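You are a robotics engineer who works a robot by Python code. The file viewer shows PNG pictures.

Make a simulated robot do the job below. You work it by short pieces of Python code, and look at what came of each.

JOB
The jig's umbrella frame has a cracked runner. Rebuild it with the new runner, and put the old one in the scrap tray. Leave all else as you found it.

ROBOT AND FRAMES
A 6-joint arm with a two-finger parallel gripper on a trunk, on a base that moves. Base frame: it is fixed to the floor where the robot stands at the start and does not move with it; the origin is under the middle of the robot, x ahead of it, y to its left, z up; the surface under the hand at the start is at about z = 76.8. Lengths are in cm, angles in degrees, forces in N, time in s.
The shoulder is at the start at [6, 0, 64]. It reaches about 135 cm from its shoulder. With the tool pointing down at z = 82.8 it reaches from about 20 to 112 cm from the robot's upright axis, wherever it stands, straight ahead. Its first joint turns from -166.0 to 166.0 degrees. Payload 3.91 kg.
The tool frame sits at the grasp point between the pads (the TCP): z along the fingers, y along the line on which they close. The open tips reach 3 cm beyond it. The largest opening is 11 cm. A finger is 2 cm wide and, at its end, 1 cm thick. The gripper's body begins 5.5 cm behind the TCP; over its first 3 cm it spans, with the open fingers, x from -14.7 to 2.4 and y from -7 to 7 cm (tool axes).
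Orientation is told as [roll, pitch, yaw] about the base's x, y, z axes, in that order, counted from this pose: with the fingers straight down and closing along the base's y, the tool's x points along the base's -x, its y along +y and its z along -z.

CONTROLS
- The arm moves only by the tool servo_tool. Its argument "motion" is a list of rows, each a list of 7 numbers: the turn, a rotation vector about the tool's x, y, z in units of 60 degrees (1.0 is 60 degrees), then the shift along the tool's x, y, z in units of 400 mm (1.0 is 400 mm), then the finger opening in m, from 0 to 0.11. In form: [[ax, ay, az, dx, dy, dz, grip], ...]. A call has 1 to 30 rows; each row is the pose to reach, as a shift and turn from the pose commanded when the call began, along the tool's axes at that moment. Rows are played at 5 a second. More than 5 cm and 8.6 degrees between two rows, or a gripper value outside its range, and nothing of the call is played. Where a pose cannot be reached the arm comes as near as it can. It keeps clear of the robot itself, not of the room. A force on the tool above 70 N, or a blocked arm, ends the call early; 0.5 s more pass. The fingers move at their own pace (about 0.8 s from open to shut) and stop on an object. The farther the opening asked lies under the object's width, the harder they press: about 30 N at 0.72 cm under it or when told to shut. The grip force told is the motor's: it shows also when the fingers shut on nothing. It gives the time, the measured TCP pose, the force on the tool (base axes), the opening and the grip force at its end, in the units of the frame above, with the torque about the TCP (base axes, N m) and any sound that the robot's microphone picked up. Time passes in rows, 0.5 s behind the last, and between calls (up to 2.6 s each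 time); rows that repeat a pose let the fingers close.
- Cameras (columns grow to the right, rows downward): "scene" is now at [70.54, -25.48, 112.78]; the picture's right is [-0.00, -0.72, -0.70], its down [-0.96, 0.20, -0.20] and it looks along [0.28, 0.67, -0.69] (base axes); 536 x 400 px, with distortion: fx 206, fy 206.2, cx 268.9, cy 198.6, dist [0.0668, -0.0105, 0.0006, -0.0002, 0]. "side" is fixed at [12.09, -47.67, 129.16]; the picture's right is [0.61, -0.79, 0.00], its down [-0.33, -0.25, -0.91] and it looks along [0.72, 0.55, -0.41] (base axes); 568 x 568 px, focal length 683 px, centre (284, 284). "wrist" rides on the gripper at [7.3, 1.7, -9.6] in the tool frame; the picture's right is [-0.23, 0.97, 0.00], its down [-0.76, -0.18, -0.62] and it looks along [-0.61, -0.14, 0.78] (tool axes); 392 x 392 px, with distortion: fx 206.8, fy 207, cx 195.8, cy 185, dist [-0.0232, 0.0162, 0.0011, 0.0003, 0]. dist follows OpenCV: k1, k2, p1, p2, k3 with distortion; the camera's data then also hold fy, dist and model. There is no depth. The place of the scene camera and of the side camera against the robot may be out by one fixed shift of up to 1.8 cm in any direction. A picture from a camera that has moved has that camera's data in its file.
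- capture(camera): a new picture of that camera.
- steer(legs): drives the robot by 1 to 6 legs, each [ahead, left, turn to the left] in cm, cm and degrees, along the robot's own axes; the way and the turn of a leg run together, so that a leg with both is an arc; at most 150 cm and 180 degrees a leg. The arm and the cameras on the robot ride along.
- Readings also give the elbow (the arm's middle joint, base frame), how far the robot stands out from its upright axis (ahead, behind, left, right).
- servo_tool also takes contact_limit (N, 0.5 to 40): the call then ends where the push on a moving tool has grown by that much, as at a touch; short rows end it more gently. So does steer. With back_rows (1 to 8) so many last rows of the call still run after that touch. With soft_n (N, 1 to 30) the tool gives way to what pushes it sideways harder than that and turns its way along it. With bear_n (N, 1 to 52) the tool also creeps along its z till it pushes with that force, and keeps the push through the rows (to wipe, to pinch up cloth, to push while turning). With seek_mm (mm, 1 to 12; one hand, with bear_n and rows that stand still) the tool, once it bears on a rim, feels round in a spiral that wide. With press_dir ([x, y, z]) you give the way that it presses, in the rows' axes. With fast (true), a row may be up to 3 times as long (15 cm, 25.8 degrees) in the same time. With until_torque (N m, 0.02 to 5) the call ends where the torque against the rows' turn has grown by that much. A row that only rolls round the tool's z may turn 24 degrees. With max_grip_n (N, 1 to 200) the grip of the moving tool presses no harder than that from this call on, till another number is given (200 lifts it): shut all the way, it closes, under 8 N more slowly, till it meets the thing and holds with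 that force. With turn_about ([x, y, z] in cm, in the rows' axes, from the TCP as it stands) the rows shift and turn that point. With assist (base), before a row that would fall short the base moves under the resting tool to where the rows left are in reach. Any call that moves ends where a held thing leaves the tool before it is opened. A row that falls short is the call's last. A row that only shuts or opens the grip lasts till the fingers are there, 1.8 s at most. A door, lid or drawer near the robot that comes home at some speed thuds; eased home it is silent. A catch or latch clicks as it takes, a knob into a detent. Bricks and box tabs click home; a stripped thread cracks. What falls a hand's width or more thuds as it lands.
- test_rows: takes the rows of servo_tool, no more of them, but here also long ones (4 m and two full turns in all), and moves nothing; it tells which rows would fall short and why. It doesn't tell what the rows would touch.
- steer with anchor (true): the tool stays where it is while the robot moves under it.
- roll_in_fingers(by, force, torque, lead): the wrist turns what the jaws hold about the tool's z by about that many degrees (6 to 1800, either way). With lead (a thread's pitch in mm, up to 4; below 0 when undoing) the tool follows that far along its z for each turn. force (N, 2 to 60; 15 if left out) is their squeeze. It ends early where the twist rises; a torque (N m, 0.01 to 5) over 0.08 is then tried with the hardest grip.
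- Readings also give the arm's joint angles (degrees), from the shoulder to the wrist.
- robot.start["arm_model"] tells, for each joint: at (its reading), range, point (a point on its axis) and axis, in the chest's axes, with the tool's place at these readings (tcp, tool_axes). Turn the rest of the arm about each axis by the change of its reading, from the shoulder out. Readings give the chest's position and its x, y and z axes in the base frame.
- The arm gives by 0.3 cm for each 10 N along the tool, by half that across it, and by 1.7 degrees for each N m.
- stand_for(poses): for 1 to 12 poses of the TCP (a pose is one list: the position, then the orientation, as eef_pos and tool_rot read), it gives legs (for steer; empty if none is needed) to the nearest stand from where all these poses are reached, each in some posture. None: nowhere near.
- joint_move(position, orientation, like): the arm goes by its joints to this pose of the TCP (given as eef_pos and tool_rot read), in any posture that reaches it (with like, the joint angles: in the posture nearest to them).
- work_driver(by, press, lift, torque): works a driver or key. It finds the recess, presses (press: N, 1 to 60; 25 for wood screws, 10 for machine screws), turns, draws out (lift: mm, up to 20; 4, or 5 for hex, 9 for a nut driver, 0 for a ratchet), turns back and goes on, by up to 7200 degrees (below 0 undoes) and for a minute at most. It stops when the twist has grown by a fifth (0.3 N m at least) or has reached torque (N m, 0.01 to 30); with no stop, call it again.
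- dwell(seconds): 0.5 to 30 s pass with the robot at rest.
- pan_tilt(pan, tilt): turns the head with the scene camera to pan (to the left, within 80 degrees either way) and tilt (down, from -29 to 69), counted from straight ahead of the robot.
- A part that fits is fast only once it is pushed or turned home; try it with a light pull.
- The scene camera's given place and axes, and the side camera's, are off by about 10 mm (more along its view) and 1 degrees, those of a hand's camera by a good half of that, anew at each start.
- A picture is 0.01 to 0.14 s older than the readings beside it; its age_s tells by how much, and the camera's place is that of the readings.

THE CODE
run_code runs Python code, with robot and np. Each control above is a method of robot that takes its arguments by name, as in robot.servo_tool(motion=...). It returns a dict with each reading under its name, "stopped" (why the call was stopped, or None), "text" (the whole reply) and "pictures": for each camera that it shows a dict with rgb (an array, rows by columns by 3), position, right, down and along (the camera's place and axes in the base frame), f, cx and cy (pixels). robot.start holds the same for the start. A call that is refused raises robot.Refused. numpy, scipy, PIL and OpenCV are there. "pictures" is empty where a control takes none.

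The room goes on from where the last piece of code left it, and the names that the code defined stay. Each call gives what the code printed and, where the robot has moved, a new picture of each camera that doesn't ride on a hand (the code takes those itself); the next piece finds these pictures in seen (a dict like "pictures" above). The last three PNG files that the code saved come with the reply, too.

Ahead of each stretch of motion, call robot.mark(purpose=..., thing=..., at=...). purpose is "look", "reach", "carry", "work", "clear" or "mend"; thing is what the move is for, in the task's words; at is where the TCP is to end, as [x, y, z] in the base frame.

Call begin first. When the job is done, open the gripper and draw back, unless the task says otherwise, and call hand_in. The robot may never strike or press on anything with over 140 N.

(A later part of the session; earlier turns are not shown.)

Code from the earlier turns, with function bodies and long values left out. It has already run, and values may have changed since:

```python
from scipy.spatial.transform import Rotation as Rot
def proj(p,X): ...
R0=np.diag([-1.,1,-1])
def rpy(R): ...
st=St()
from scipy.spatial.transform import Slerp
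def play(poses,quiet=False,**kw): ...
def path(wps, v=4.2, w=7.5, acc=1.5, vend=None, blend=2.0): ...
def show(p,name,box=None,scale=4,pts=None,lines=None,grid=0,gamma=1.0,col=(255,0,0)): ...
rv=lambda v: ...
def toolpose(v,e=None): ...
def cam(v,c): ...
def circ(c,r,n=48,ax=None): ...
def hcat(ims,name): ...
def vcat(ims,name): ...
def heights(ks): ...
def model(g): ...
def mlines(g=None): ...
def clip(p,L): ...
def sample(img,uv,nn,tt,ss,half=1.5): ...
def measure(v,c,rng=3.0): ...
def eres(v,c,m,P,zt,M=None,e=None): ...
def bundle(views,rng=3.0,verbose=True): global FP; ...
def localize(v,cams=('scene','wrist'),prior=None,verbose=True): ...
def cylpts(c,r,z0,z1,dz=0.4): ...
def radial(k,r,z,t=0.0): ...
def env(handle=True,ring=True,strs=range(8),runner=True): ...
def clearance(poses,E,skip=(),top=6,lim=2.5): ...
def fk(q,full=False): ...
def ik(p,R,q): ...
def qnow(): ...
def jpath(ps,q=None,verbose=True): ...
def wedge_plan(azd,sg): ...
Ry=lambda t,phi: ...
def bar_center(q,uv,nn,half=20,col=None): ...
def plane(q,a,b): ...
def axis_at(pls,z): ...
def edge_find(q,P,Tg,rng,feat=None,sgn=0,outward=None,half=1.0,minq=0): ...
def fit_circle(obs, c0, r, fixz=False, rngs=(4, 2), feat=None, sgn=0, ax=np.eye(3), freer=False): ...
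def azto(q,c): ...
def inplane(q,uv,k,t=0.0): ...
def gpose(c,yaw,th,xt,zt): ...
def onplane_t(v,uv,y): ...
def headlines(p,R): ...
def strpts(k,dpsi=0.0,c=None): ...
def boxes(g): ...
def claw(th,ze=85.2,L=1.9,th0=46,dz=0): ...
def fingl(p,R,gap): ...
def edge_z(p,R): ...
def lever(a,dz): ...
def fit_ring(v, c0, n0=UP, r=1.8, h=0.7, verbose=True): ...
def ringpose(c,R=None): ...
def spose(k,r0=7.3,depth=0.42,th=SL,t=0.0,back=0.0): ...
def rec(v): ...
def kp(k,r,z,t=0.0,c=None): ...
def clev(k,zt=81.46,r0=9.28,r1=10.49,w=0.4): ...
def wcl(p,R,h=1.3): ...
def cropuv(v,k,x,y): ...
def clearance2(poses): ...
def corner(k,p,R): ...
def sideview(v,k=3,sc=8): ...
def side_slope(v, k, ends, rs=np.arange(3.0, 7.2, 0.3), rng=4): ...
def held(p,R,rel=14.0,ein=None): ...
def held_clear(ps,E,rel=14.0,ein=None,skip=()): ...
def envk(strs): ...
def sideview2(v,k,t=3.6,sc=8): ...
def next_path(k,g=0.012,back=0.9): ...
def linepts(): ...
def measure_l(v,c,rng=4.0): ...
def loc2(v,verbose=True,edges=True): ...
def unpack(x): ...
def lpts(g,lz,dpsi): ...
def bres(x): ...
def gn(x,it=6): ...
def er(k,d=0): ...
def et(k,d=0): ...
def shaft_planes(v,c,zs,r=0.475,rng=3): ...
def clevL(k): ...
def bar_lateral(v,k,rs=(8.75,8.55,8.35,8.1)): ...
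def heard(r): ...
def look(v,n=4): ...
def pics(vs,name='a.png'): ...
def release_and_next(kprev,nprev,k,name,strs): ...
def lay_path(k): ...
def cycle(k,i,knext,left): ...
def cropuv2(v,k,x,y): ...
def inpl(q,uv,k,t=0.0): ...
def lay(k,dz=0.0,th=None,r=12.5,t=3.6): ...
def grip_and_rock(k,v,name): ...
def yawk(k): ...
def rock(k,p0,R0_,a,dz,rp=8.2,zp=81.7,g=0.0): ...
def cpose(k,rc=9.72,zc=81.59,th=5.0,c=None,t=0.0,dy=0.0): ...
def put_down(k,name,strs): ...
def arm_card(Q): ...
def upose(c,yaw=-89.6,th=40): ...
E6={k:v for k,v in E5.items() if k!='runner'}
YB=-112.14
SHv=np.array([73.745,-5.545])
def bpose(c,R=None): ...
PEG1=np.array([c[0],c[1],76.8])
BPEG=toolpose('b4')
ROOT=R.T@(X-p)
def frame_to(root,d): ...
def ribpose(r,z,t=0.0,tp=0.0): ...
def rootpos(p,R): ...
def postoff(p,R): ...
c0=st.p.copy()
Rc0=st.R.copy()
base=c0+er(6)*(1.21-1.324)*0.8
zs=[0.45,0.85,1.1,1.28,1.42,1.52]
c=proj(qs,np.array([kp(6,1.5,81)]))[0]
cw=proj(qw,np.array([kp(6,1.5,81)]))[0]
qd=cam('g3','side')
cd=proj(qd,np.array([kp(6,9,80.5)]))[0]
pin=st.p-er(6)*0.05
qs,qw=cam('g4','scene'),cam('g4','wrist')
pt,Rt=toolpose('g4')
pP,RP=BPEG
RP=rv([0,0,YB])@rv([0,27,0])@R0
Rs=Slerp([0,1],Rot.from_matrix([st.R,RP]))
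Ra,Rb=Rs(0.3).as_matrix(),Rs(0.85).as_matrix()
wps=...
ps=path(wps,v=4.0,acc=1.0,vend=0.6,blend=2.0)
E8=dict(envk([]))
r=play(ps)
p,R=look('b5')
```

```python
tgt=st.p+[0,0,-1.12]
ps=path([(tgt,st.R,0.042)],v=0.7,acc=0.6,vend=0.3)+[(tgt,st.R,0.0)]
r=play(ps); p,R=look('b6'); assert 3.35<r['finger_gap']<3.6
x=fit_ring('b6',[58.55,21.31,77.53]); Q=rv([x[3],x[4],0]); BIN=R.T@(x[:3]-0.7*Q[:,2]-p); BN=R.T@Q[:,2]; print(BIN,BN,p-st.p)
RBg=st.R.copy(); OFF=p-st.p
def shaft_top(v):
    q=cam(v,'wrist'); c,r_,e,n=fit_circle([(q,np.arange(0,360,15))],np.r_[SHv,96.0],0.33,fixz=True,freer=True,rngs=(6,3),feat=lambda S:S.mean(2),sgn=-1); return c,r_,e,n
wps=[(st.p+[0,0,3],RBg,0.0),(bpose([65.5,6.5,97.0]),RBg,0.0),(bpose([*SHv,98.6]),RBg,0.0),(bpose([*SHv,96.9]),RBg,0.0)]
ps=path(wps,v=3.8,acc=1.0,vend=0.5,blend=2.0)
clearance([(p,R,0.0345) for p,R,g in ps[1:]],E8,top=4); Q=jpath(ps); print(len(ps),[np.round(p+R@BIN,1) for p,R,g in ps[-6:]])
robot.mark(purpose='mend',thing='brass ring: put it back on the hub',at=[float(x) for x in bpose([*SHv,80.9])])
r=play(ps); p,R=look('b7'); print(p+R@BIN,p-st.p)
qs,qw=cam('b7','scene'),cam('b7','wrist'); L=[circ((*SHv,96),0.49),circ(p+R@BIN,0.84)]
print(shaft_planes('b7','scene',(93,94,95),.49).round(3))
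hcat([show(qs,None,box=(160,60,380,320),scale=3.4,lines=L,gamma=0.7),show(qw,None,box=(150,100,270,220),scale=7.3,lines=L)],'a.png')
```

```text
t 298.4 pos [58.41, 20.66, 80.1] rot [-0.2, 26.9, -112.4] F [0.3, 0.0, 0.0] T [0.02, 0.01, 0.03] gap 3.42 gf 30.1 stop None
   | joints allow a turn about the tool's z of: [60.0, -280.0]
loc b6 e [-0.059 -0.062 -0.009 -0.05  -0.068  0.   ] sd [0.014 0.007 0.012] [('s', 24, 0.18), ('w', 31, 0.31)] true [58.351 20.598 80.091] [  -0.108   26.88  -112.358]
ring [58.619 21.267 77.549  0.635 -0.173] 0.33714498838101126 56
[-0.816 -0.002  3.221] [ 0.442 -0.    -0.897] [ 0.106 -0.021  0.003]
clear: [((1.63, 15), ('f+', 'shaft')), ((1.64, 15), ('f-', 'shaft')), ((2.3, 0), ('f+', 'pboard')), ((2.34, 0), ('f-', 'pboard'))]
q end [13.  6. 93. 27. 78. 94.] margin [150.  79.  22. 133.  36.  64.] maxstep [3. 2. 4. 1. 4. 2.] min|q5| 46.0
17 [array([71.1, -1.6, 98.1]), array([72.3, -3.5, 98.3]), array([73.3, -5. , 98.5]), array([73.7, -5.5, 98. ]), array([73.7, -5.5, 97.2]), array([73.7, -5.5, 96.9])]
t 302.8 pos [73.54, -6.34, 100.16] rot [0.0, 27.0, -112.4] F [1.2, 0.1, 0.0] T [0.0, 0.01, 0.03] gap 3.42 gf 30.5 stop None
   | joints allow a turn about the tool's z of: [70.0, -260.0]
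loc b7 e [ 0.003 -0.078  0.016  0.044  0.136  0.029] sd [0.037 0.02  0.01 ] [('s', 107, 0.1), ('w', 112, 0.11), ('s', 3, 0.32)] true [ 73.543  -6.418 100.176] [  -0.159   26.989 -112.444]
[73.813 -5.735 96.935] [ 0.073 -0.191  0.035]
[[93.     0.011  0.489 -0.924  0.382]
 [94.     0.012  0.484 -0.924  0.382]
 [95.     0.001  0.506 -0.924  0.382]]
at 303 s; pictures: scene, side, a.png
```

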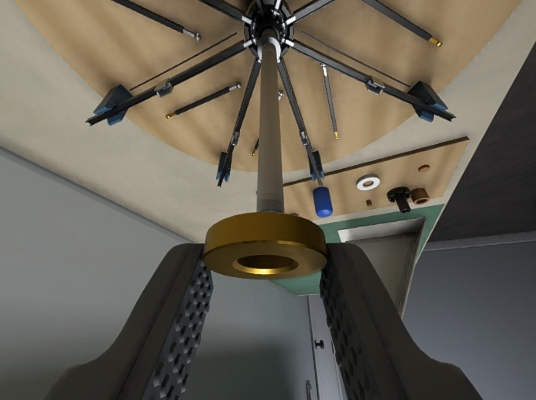

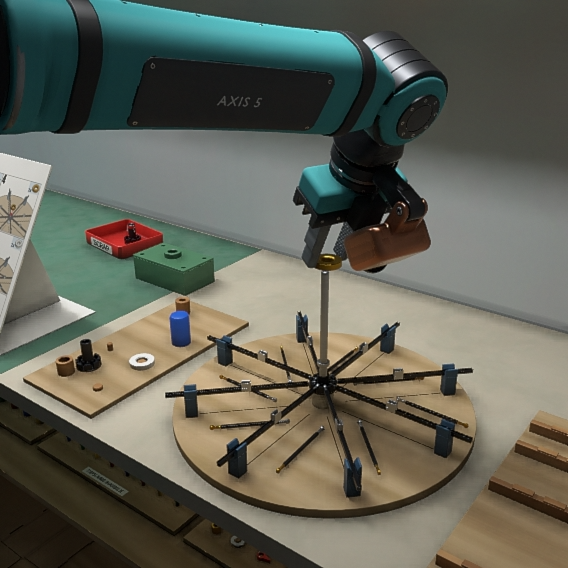

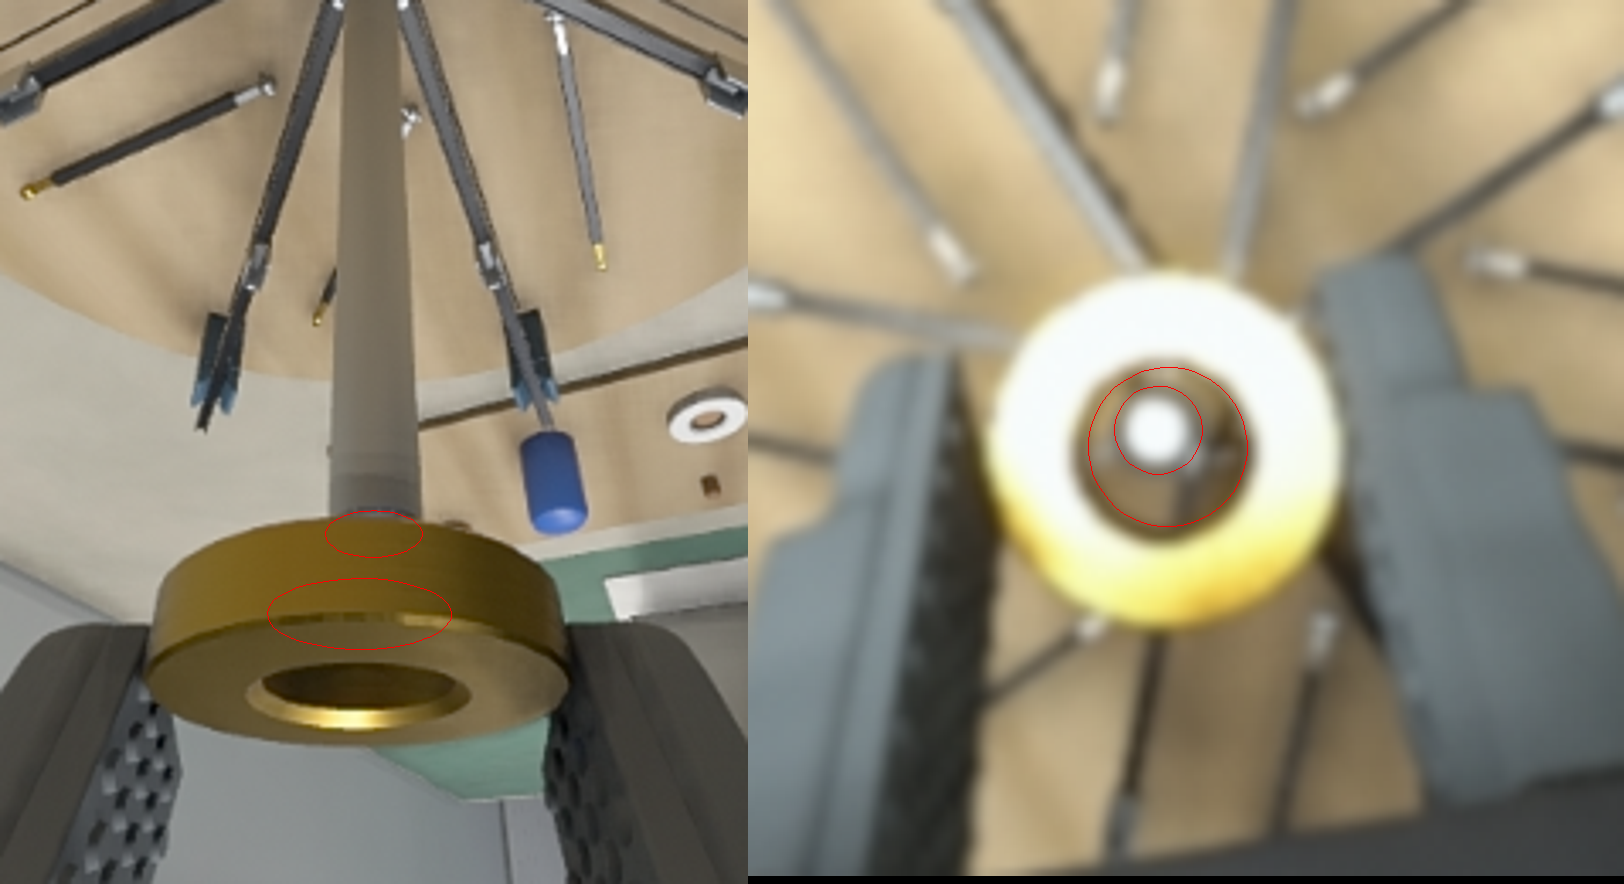

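```python
c0=st.p+[-0.07,0.10,0]
ps=path([(c0+[0,0,-0.6],st.R,0.0),(c0+[0,0,-12.9],st.R,0.0)],v=2.6,acc=0.6,vend=0.5,blend=0.25)
r=play(ps); p,R=look('b8'); print(p+R@BIN,p-st.p)
x=fit_ring('b8',p+R@BIN+[0,0,.7]); print(shaft_planes('b8','scene',(82.2,82.4,85.6,86,86.5),.49).round(3))
qs,qw=cam('b8','scene'),cam('b8','wrist'); L=[circ((*SHv,83.55),0.8),circ((*SHv,80.9),1.78),circ((*SHv,96),0.49)]
hcat([show(qs,None,box=(180,90,350,320),scale=4,lines=L,gamma=0.6),show(qw,None,box=(120,90,270,240),scale=6,lines=L)],'a.png')
```

```text
t 305.2 pos [73.46, -6.19, 87.2] rot [0.0, 27.0, -112.4] F [0.5, -0.5, -0.1] T [-0.01, -0.02, 0.01] gap 3.42 gf 29.9 stop None
   | joints allow a turn about the tool's z of: [80.0, -260.0]
loc b8 e [-0.086  0.037  0.112  0.055  0.066  0.047] sd [0.009 0.006 0.013] [('s', 32, 0.18), ('w', 36, 0.19), ('s', 60, 0.09)] true [73.374 -6.153 87.312] [  -0.092   27.025 -112.395]
[73.647 -5.469 84.072] [-0.026 -0.026  0.071]
ring [73.63  -5.487 84.777  0.531 -0.133] 0.26236013334700026 69
[[82.2    0.058  0.53  -0.908  0.42 ]
 [82.4    0.021  0.501 -0.908  0.42 ]
 [85.6    0.023  0.471 -0.908  0.42 ]
 [86.     0.04   0.485 -0.908  0.42 ]
 [86.5    0.037  0.489 -0.908  0.42 ]]
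at 305 s; pictures: scene, side, a.png
```

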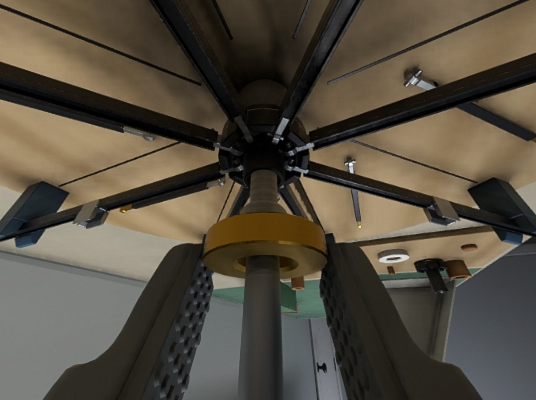

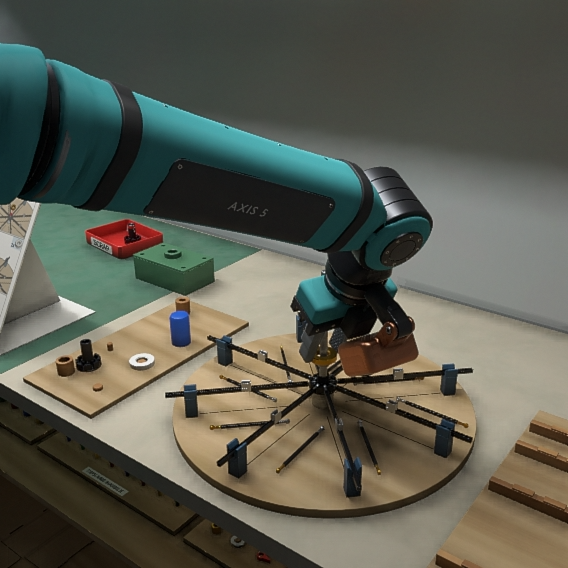

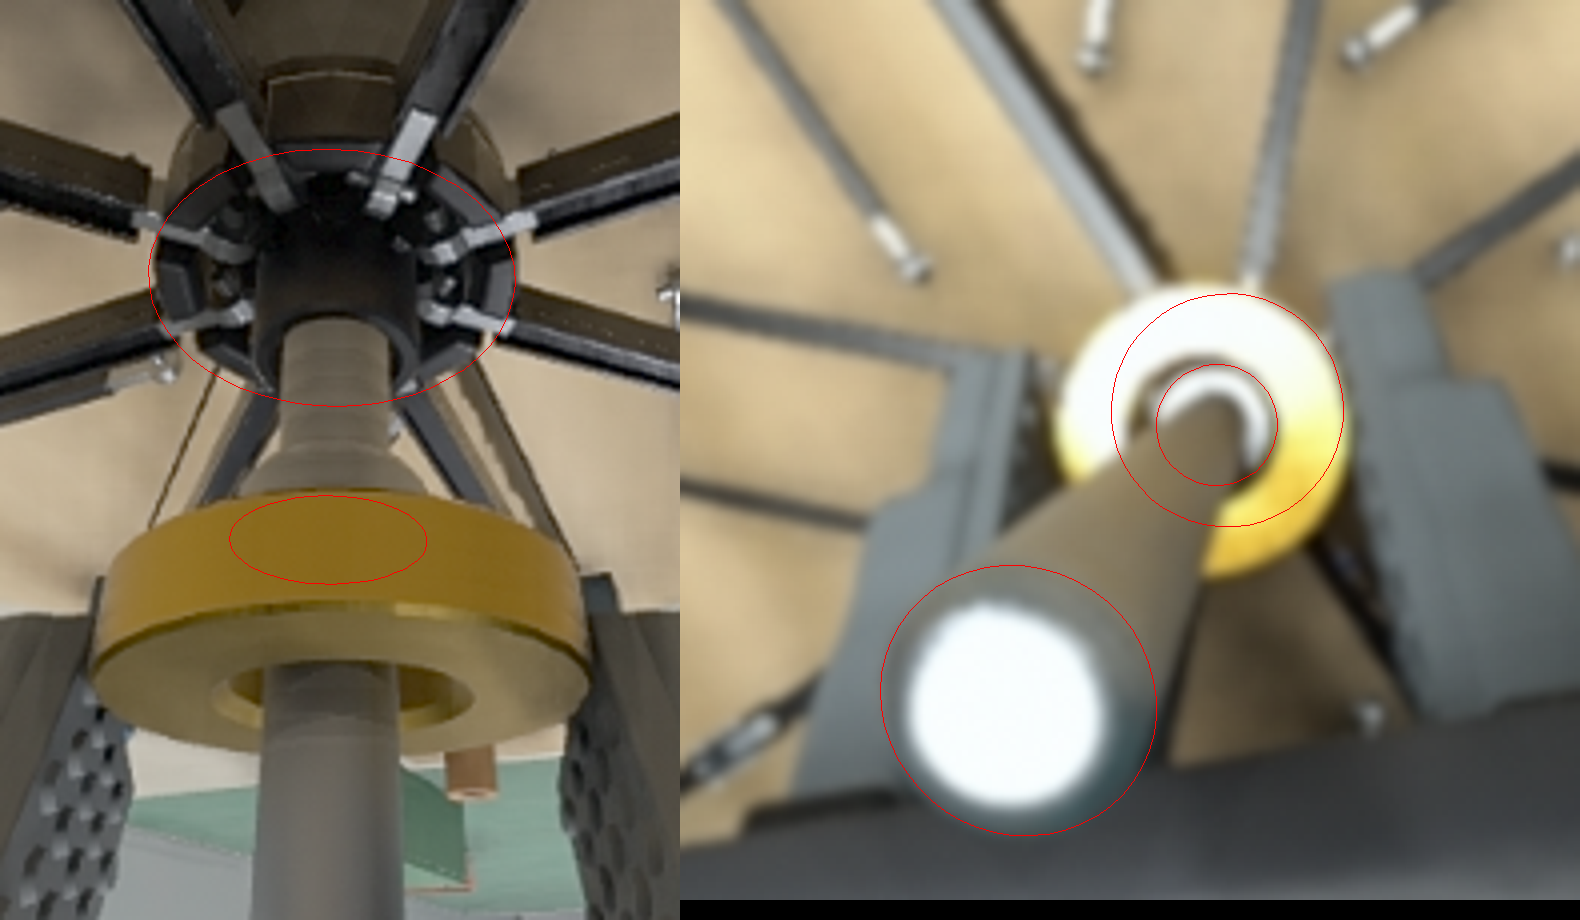

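```python
SHv=np.array([73.73,-5.54])
c0=st.p+[0.08,-0.04,0]; Rc0=st.R.copy(); zt0=toolpose('b8')[0][2]
r=play([(c0+[0,0,-d],Rc0,0.0) for d in(0.3,0.6,0.95,1.4,1.9,2.3,2.6,2.9,3.1,3.25)],contact_limit=6)
p,R=look('b9'); print(p+R@BIN)
if r['stopped']: st.p=np.r_[c0[:2],c0[2]-(zt0-p[2])-max(0,r['contact_force'][2])/23]; st.R=Rc0
x=fit_ring('b9',p+R@BIN+[0,0,.7])
show(cam('b9','scene'),'a.png',box=(170,130,360,320),scale=5,gamma=0.55); heights(['b9'])
```

```text
t 307.6 pos [73.32, -6.19, 83.97] rot [0.1, 27.0, -112.4] F [1.2, -0.1, 3.1] T [0.03, -0.01, 0.0] gap 3.42 gf 30.1 stop None
   | joints allow a turn about the tool's z of: [80.0, -250.0]
   | heard: snap
loc b9 e [0.068 0.035 0.21  0.064 0.121 0.093] sd [0.013 0.011 0.013] [('s', 21, 0.34), ('w', 22, 0.16), ('s', 25, 0.13)] true [73.388 -6.155 84.18 ] [  -0.053   27.013 -112.377]
[73.663 -5.473 80.94 ]
ring [73.648 -5.484 81.647  0.28  -0.124] 0.1785632007712462 68
b9       handle -0.20 -12.32 | sleeve -0.17  1.02 | wring  5.54 -10.24 | brass -0.13 -0.14 | ribroot -0.25  0.00
at 308 s; pictures: scene, side, a.png
```

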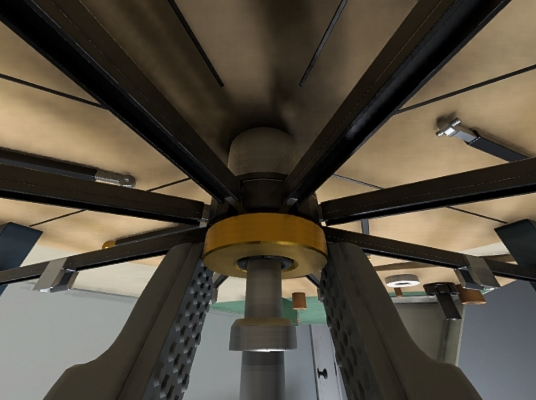

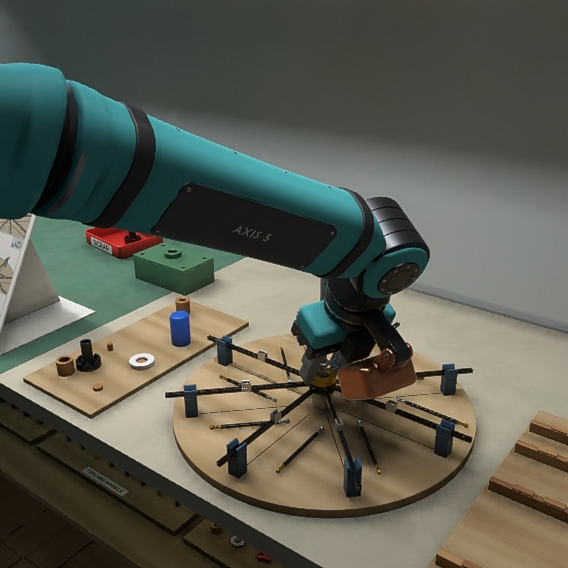

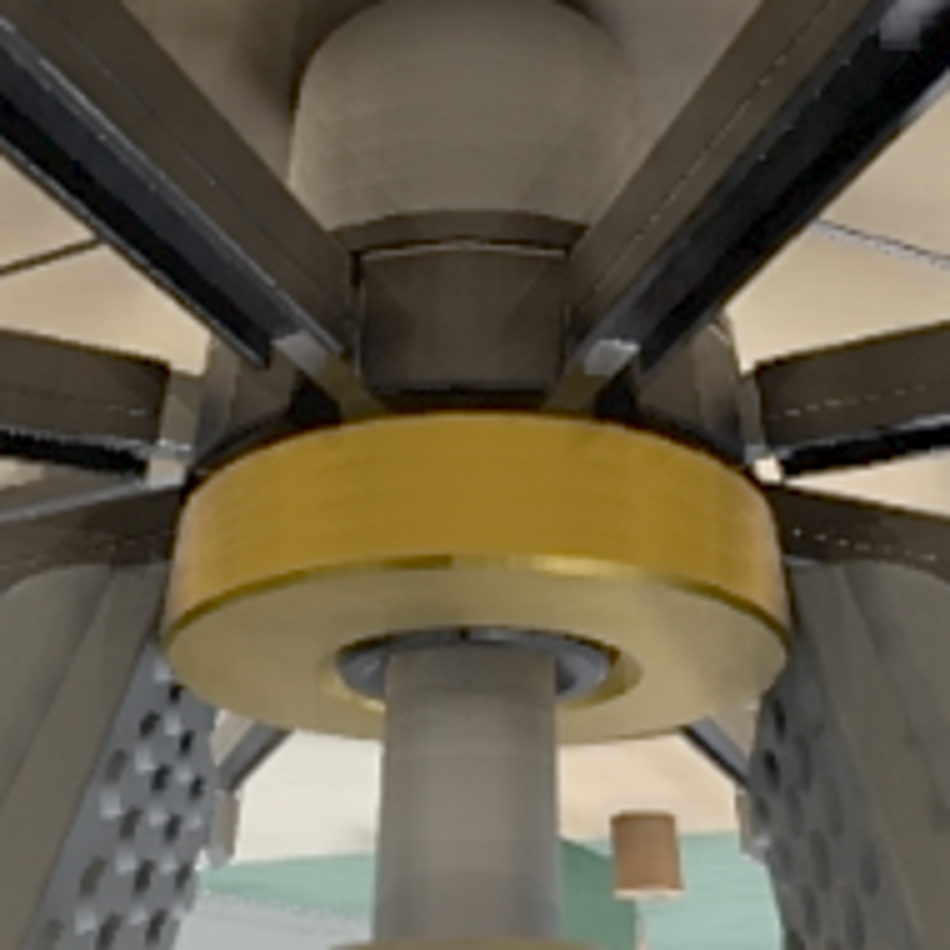

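```python
robot.mark(purpose='work',thing='brass ring: press home and check with a light pull',at=[float(x) for x in st.p])
c0=st.p.copy()
r=play([(c0+[0,0,-0.15],st.R,0.0),(c0+[0,0,0.15],st.R,0.0),(c0+[0,0,0.5],st.R,0.0)]); p,R=look('b10'); print(p+R@BIN)
hcat([show(cam(v,'scene'),None,box=(190,110,340,300),scale=5,gamma=0.55) for v in('b9','b10')],'a.png'); heights(['b10'])
```

```text
t 308.9 pos [73.45, -6.19, 84.48] rot [-0.1, 27.0, -112.4] F [-0.3, -0.3, -1.9] T [-0.02, 0.0, -0.01] gap 3.42 gf 30.1 stop None
   | joints allow a turn about the tool's z of: [80.0, -250.0]
loc b10 e [ 0.057  0.057 -0.045 -0.098  0.133  0.006] sd [0.013 0.011 0.013] [('s', 21, 0.34), ('w', 21, 0.16), ('s', 22, 0.13)] true [73.507 -6.133 84.435] [  -0.196   26.859 -112.437]
[73.772 -5.456 81.193]
b10      handle -0.66 -15.63 | sleeve  0.54 -1.70 | wring none | brass  0.26 -2.34 | ribroot -0.07 -2.20
at 309 s; pictures: scene, side, a.png
```

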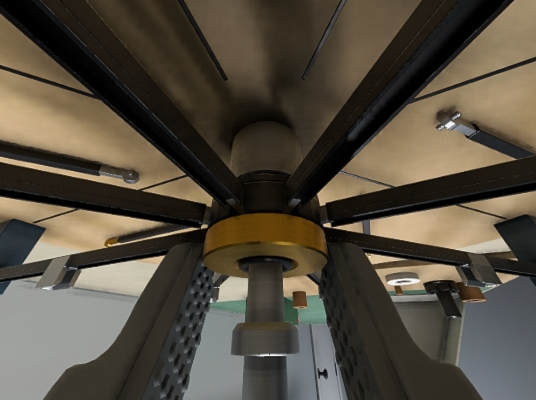

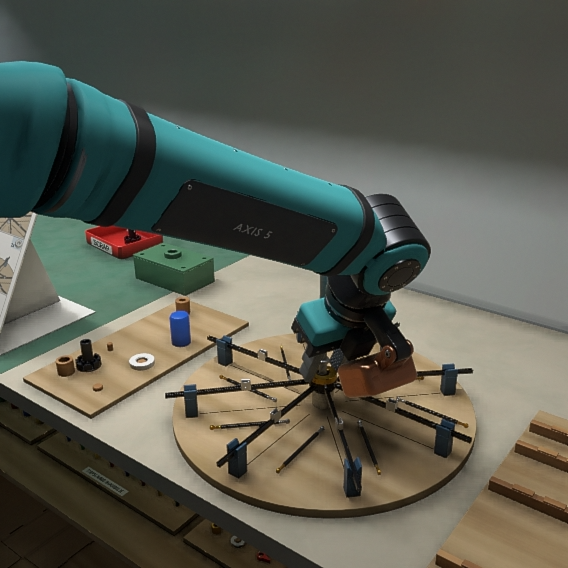

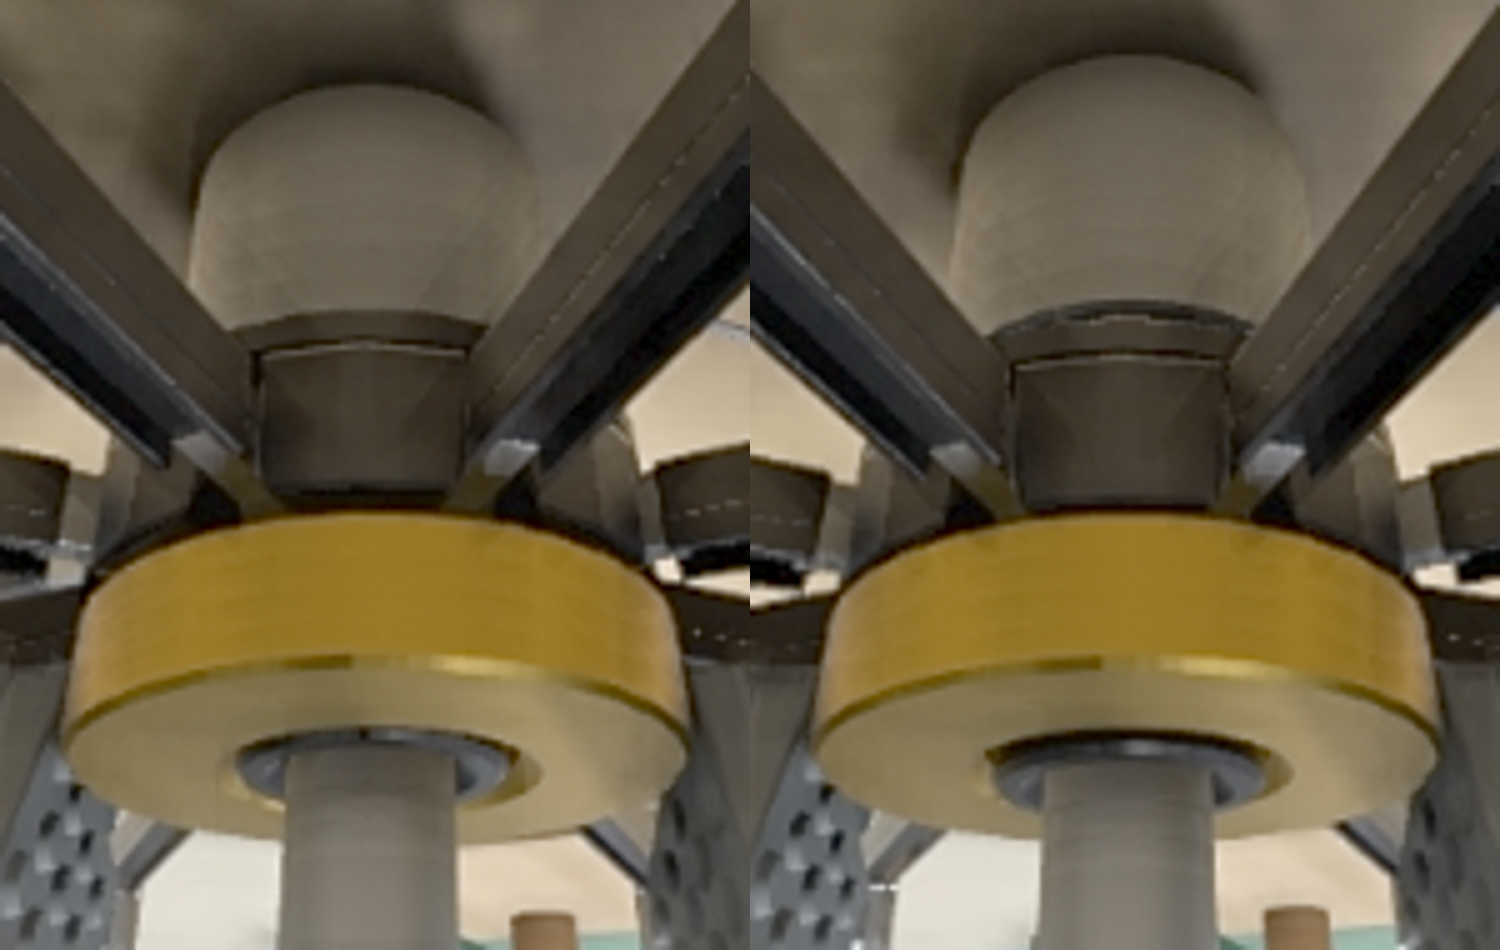

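```python
robot.mark(purpose='clear',thing='brass ring',at=[float(x) for x in st.p+[0,0,3]])
r=play([(c0+[0,0,0.2],st.R,0.0),(c0+[0,0,0.03],st.R,0.0),(c0+[0,0,0.03],st.R,0.044)]); p,R=look('b11'); heights(['b11'])
x=fit_ring('b11',[*SHv,81.65])
hcat([show(cam('b5','scene'),None,box=(220,245,300,360),scale=8,gamma=0.45,grid=10),show(cam('b4','scene'),None,box=(220,272,300,387),scale=8,gamma=0.45,grid=10),show(cam('b5','wrist'),None,box=(160,20,240,110),scale=7.5,gamma=0.6,grid=10)],'a.png')
```

```text
t 309.7 pos [73.49, -6.18, 84.13] rot [-0.1, 27.0, -112.4] F [0.0, -0.3, 0.2] T [-0.04, -0.01, 0.01] gap 4.44 gf 0.1 stop None
   | joints allow a turn about the tool's z of: [80.0, -250.0]
loc b11 e [ 0.003  0.035 -0.067 -0.05   0.104  0.05 ] sd [0.014 0.012 0.013] [('s', 19, 0.44), ('w', 22, 0.11), ('s', 22, 0.1)] true [73.493 -6.145 84.063] [  -0.187   26.914 -112.389]
b11      handle  0.43 -12.02 | sleeve -12.17  4.52 | wring  6.17 -9.92 | brass  0.23 -0.18 | ribroot -0.00 -0.22
ring [73.738 -5.506 81.574  0.707 -0.13 ] 0.1785142458330391 66
at 310 s; pictures: scene, side, a.png
```

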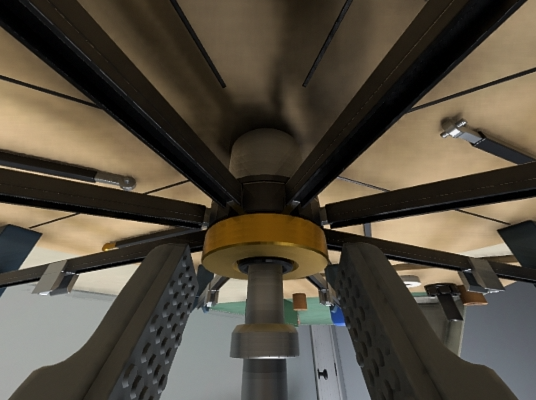

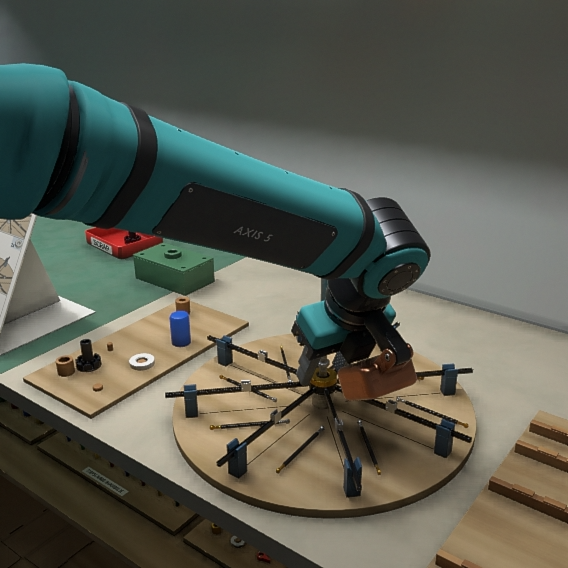

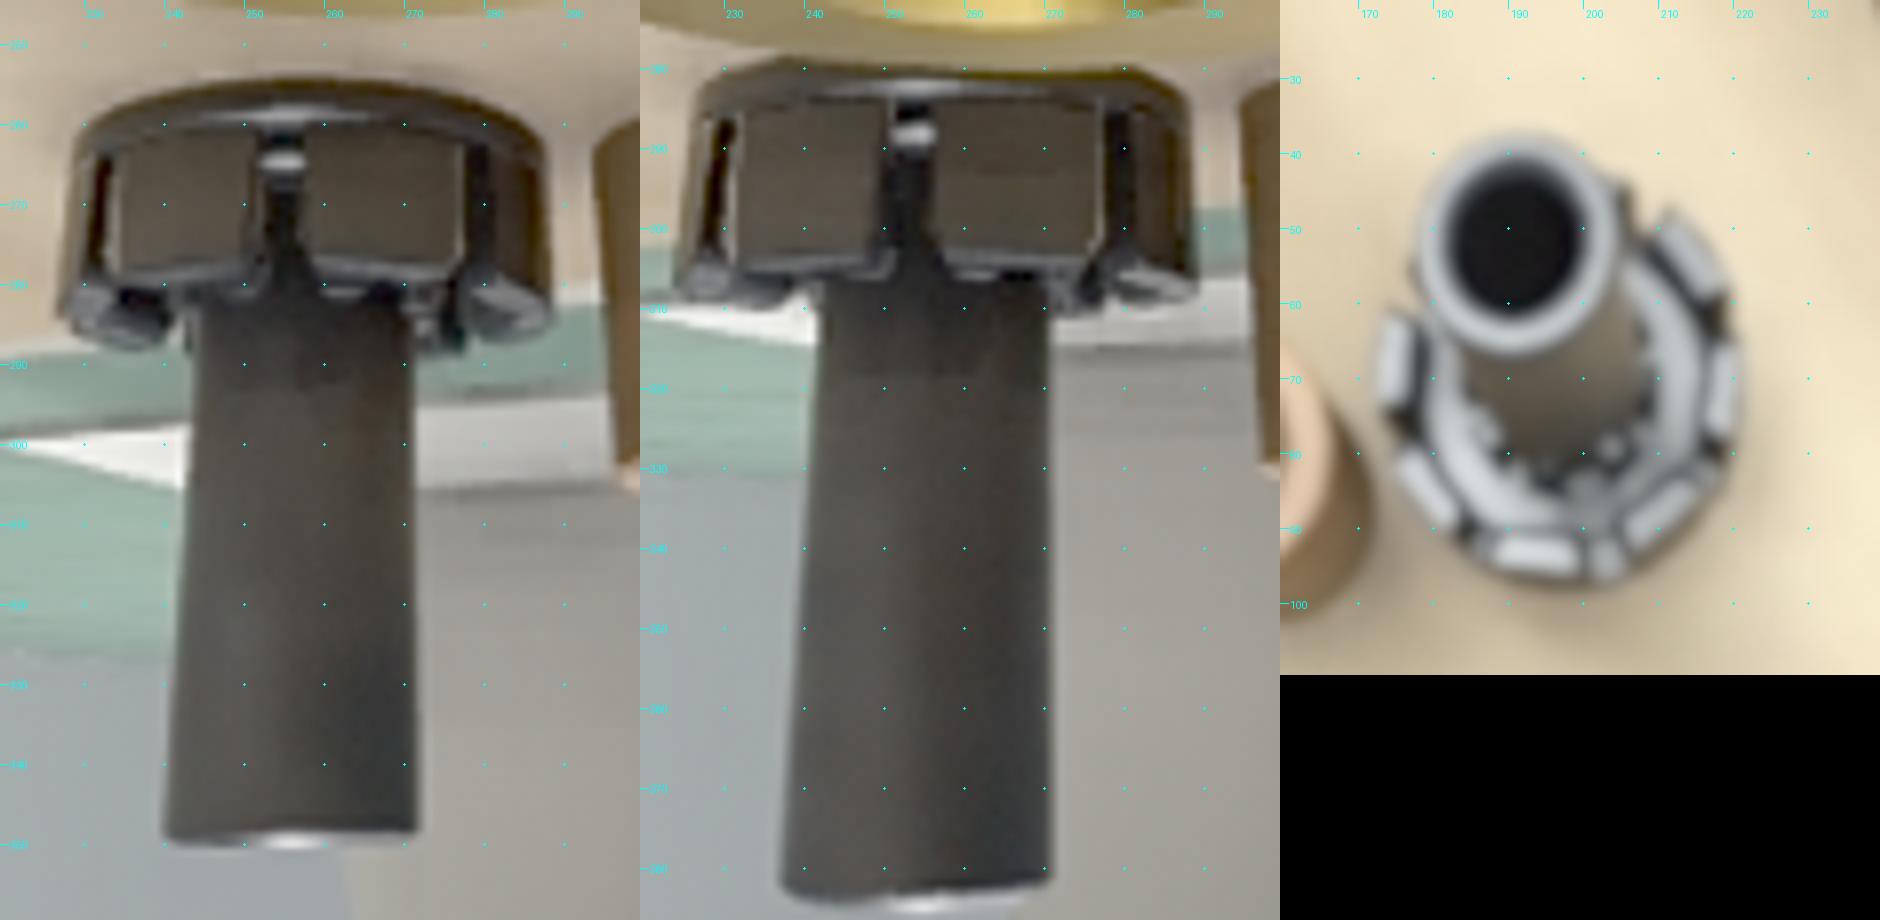

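```python
import inspect
import dis, types
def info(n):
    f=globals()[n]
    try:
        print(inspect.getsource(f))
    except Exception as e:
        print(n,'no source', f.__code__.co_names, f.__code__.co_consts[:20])
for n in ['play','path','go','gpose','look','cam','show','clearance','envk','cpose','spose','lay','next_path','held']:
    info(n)
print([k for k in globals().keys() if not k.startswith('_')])
```

```text
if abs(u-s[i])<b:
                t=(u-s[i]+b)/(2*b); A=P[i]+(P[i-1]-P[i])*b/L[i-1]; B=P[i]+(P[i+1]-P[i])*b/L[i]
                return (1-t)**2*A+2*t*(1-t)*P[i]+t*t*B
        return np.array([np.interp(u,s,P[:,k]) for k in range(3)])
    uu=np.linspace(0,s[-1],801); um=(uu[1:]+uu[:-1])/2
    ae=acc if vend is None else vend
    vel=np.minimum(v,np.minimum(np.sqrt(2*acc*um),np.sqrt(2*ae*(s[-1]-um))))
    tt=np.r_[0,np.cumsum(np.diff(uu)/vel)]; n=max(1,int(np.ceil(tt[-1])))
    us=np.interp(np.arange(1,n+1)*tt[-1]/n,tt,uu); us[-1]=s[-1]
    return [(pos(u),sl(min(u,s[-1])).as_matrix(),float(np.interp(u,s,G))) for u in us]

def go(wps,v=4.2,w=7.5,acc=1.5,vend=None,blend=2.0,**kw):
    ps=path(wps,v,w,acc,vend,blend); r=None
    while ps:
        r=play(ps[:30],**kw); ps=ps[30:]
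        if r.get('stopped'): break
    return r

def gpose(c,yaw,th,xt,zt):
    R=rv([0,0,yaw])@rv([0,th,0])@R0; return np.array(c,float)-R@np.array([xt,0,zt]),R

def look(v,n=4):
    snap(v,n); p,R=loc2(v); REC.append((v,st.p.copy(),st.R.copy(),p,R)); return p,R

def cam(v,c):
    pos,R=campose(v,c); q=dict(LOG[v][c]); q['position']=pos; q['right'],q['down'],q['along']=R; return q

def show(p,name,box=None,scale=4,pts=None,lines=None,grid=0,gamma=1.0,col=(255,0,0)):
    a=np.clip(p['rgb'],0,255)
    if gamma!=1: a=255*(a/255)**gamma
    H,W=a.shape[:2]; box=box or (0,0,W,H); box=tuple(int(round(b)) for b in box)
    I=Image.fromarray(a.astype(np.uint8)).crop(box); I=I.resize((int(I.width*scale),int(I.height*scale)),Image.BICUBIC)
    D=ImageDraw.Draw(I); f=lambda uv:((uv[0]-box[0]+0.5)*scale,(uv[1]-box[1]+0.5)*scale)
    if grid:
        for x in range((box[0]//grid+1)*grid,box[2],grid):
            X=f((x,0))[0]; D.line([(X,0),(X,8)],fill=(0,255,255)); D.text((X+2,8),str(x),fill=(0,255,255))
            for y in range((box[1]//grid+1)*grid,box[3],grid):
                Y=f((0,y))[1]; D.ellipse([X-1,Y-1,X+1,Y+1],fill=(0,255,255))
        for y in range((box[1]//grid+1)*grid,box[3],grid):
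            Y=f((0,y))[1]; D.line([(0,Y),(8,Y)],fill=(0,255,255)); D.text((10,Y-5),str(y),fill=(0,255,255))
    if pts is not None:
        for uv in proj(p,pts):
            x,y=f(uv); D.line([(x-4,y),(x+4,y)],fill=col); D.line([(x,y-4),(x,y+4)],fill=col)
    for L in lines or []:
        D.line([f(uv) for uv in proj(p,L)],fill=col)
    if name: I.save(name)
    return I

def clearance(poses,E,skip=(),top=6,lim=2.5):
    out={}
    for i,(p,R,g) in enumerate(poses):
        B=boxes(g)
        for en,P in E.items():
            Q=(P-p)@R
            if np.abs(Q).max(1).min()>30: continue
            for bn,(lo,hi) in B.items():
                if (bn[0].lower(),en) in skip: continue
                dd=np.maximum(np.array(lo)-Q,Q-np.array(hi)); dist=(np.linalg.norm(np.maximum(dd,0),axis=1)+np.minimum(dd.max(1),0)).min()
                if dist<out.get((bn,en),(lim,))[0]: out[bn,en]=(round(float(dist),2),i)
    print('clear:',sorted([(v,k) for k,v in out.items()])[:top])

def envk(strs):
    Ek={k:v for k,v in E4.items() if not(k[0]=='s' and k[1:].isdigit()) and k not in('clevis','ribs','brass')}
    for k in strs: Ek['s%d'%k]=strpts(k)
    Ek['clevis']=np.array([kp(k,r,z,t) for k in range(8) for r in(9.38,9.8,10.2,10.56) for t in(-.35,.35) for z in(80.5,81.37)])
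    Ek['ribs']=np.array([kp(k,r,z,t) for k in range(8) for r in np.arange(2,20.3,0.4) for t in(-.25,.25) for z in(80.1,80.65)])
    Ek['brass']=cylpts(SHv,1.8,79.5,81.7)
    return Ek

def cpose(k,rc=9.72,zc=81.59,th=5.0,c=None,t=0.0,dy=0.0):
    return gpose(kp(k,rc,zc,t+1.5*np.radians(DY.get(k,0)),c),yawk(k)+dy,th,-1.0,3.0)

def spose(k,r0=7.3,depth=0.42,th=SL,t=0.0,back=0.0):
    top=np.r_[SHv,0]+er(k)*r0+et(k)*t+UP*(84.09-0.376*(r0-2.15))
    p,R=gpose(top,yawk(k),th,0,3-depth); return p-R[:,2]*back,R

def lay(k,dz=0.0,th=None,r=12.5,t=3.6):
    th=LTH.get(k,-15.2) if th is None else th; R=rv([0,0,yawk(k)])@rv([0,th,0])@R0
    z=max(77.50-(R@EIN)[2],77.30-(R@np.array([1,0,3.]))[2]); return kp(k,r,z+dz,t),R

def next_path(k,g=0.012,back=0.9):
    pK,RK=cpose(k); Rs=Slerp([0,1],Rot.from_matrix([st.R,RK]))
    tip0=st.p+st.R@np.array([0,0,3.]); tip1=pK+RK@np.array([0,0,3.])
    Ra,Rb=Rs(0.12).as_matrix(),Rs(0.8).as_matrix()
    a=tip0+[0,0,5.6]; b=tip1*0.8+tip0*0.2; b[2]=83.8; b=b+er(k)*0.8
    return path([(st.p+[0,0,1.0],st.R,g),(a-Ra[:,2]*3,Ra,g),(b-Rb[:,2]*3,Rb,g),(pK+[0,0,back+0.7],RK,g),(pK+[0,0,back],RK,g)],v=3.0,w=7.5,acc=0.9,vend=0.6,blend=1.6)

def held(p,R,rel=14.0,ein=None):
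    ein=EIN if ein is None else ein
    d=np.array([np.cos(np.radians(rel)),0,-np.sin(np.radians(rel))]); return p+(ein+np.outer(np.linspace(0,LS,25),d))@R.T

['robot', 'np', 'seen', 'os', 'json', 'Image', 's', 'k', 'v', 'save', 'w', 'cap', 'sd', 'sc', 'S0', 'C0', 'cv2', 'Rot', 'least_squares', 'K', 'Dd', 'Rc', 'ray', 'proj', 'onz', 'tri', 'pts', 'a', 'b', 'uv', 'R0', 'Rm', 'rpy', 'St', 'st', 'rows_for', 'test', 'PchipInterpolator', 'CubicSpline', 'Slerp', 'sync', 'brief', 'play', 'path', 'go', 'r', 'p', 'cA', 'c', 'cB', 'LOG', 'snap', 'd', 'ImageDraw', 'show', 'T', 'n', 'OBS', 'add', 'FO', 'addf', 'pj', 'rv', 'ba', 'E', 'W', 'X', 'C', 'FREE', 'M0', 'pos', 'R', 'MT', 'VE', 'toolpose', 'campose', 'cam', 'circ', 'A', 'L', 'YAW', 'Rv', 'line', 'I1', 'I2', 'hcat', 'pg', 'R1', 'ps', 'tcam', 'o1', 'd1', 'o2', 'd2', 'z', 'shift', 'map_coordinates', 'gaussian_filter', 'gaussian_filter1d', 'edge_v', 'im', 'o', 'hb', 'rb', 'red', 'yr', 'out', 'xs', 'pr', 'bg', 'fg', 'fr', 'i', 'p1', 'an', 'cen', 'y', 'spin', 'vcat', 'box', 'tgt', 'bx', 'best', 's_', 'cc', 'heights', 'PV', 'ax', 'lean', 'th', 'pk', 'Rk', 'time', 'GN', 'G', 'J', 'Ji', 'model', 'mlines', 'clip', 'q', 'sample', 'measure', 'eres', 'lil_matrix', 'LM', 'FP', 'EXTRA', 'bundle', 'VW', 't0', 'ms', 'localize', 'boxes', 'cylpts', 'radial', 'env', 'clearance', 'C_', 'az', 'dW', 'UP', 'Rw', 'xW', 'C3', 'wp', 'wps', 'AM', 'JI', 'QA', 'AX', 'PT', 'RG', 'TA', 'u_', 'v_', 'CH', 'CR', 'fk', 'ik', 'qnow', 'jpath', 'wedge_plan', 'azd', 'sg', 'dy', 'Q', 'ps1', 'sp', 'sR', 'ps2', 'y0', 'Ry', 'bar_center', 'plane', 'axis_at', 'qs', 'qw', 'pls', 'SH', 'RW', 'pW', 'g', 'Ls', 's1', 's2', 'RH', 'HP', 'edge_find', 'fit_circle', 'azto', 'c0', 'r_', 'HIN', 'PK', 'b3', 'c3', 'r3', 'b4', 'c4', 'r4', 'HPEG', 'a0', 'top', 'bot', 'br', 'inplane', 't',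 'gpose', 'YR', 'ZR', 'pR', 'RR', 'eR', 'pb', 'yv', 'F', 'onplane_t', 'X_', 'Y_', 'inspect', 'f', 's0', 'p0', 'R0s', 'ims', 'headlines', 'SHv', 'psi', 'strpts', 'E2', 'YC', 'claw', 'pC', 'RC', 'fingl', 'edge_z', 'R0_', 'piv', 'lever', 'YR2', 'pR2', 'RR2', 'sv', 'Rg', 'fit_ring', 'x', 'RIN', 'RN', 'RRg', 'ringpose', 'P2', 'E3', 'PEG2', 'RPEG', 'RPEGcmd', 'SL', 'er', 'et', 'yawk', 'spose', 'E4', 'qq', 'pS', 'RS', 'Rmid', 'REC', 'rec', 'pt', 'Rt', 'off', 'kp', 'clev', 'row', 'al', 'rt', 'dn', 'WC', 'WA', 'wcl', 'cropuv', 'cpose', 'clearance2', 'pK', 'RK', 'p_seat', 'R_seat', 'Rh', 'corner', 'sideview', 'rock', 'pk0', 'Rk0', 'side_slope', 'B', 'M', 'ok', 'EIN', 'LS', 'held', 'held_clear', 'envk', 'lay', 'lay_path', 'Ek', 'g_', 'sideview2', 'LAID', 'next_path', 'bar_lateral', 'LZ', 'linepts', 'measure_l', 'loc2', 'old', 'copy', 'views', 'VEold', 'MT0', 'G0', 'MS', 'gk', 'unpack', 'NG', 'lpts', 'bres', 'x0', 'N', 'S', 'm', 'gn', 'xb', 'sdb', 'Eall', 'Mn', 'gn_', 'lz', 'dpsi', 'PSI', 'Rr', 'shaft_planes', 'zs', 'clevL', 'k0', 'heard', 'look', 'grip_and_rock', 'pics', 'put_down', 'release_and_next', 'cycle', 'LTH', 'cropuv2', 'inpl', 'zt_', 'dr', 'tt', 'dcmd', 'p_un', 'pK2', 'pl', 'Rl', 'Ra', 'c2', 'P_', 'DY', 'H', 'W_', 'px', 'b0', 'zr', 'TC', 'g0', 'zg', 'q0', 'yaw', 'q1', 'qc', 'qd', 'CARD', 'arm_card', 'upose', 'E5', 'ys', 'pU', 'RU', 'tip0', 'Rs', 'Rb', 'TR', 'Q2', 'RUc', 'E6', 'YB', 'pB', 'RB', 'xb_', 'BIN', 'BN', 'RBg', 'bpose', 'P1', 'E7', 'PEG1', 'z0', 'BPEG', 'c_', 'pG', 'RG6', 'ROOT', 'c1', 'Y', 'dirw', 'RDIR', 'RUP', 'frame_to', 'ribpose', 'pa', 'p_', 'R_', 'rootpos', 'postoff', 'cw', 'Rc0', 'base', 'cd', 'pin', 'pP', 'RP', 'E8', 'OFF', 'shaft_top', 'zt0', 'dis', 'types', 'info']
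at 310 s; pictures: none, as the robot has not moved
```

```python
p,R=look('c0'); print(p,rpy(R))
show(cam('c0','scene'),'a.png',scale=2); show(cam('c0','side'),'b.png',scale=2); show(cam('c0','wrist'),'c.png',scale=2)
```

```text
loc c0 e [ 0.004  0.033 -0.068 -0.036  0.1    0.053] sd [0.014 0.012 0.013] [('s', 20, 0.52), ('w', 22, 0.1), ('s', 22, 0.12)] true [73.494 -6.147 84.062] [  -0.188   26.928 -112.387]
[73.494 -6.147 84.062] [  -0.188   26.928 -112.387]
at 310 s; pictures: a.png, b.png, c.png
```

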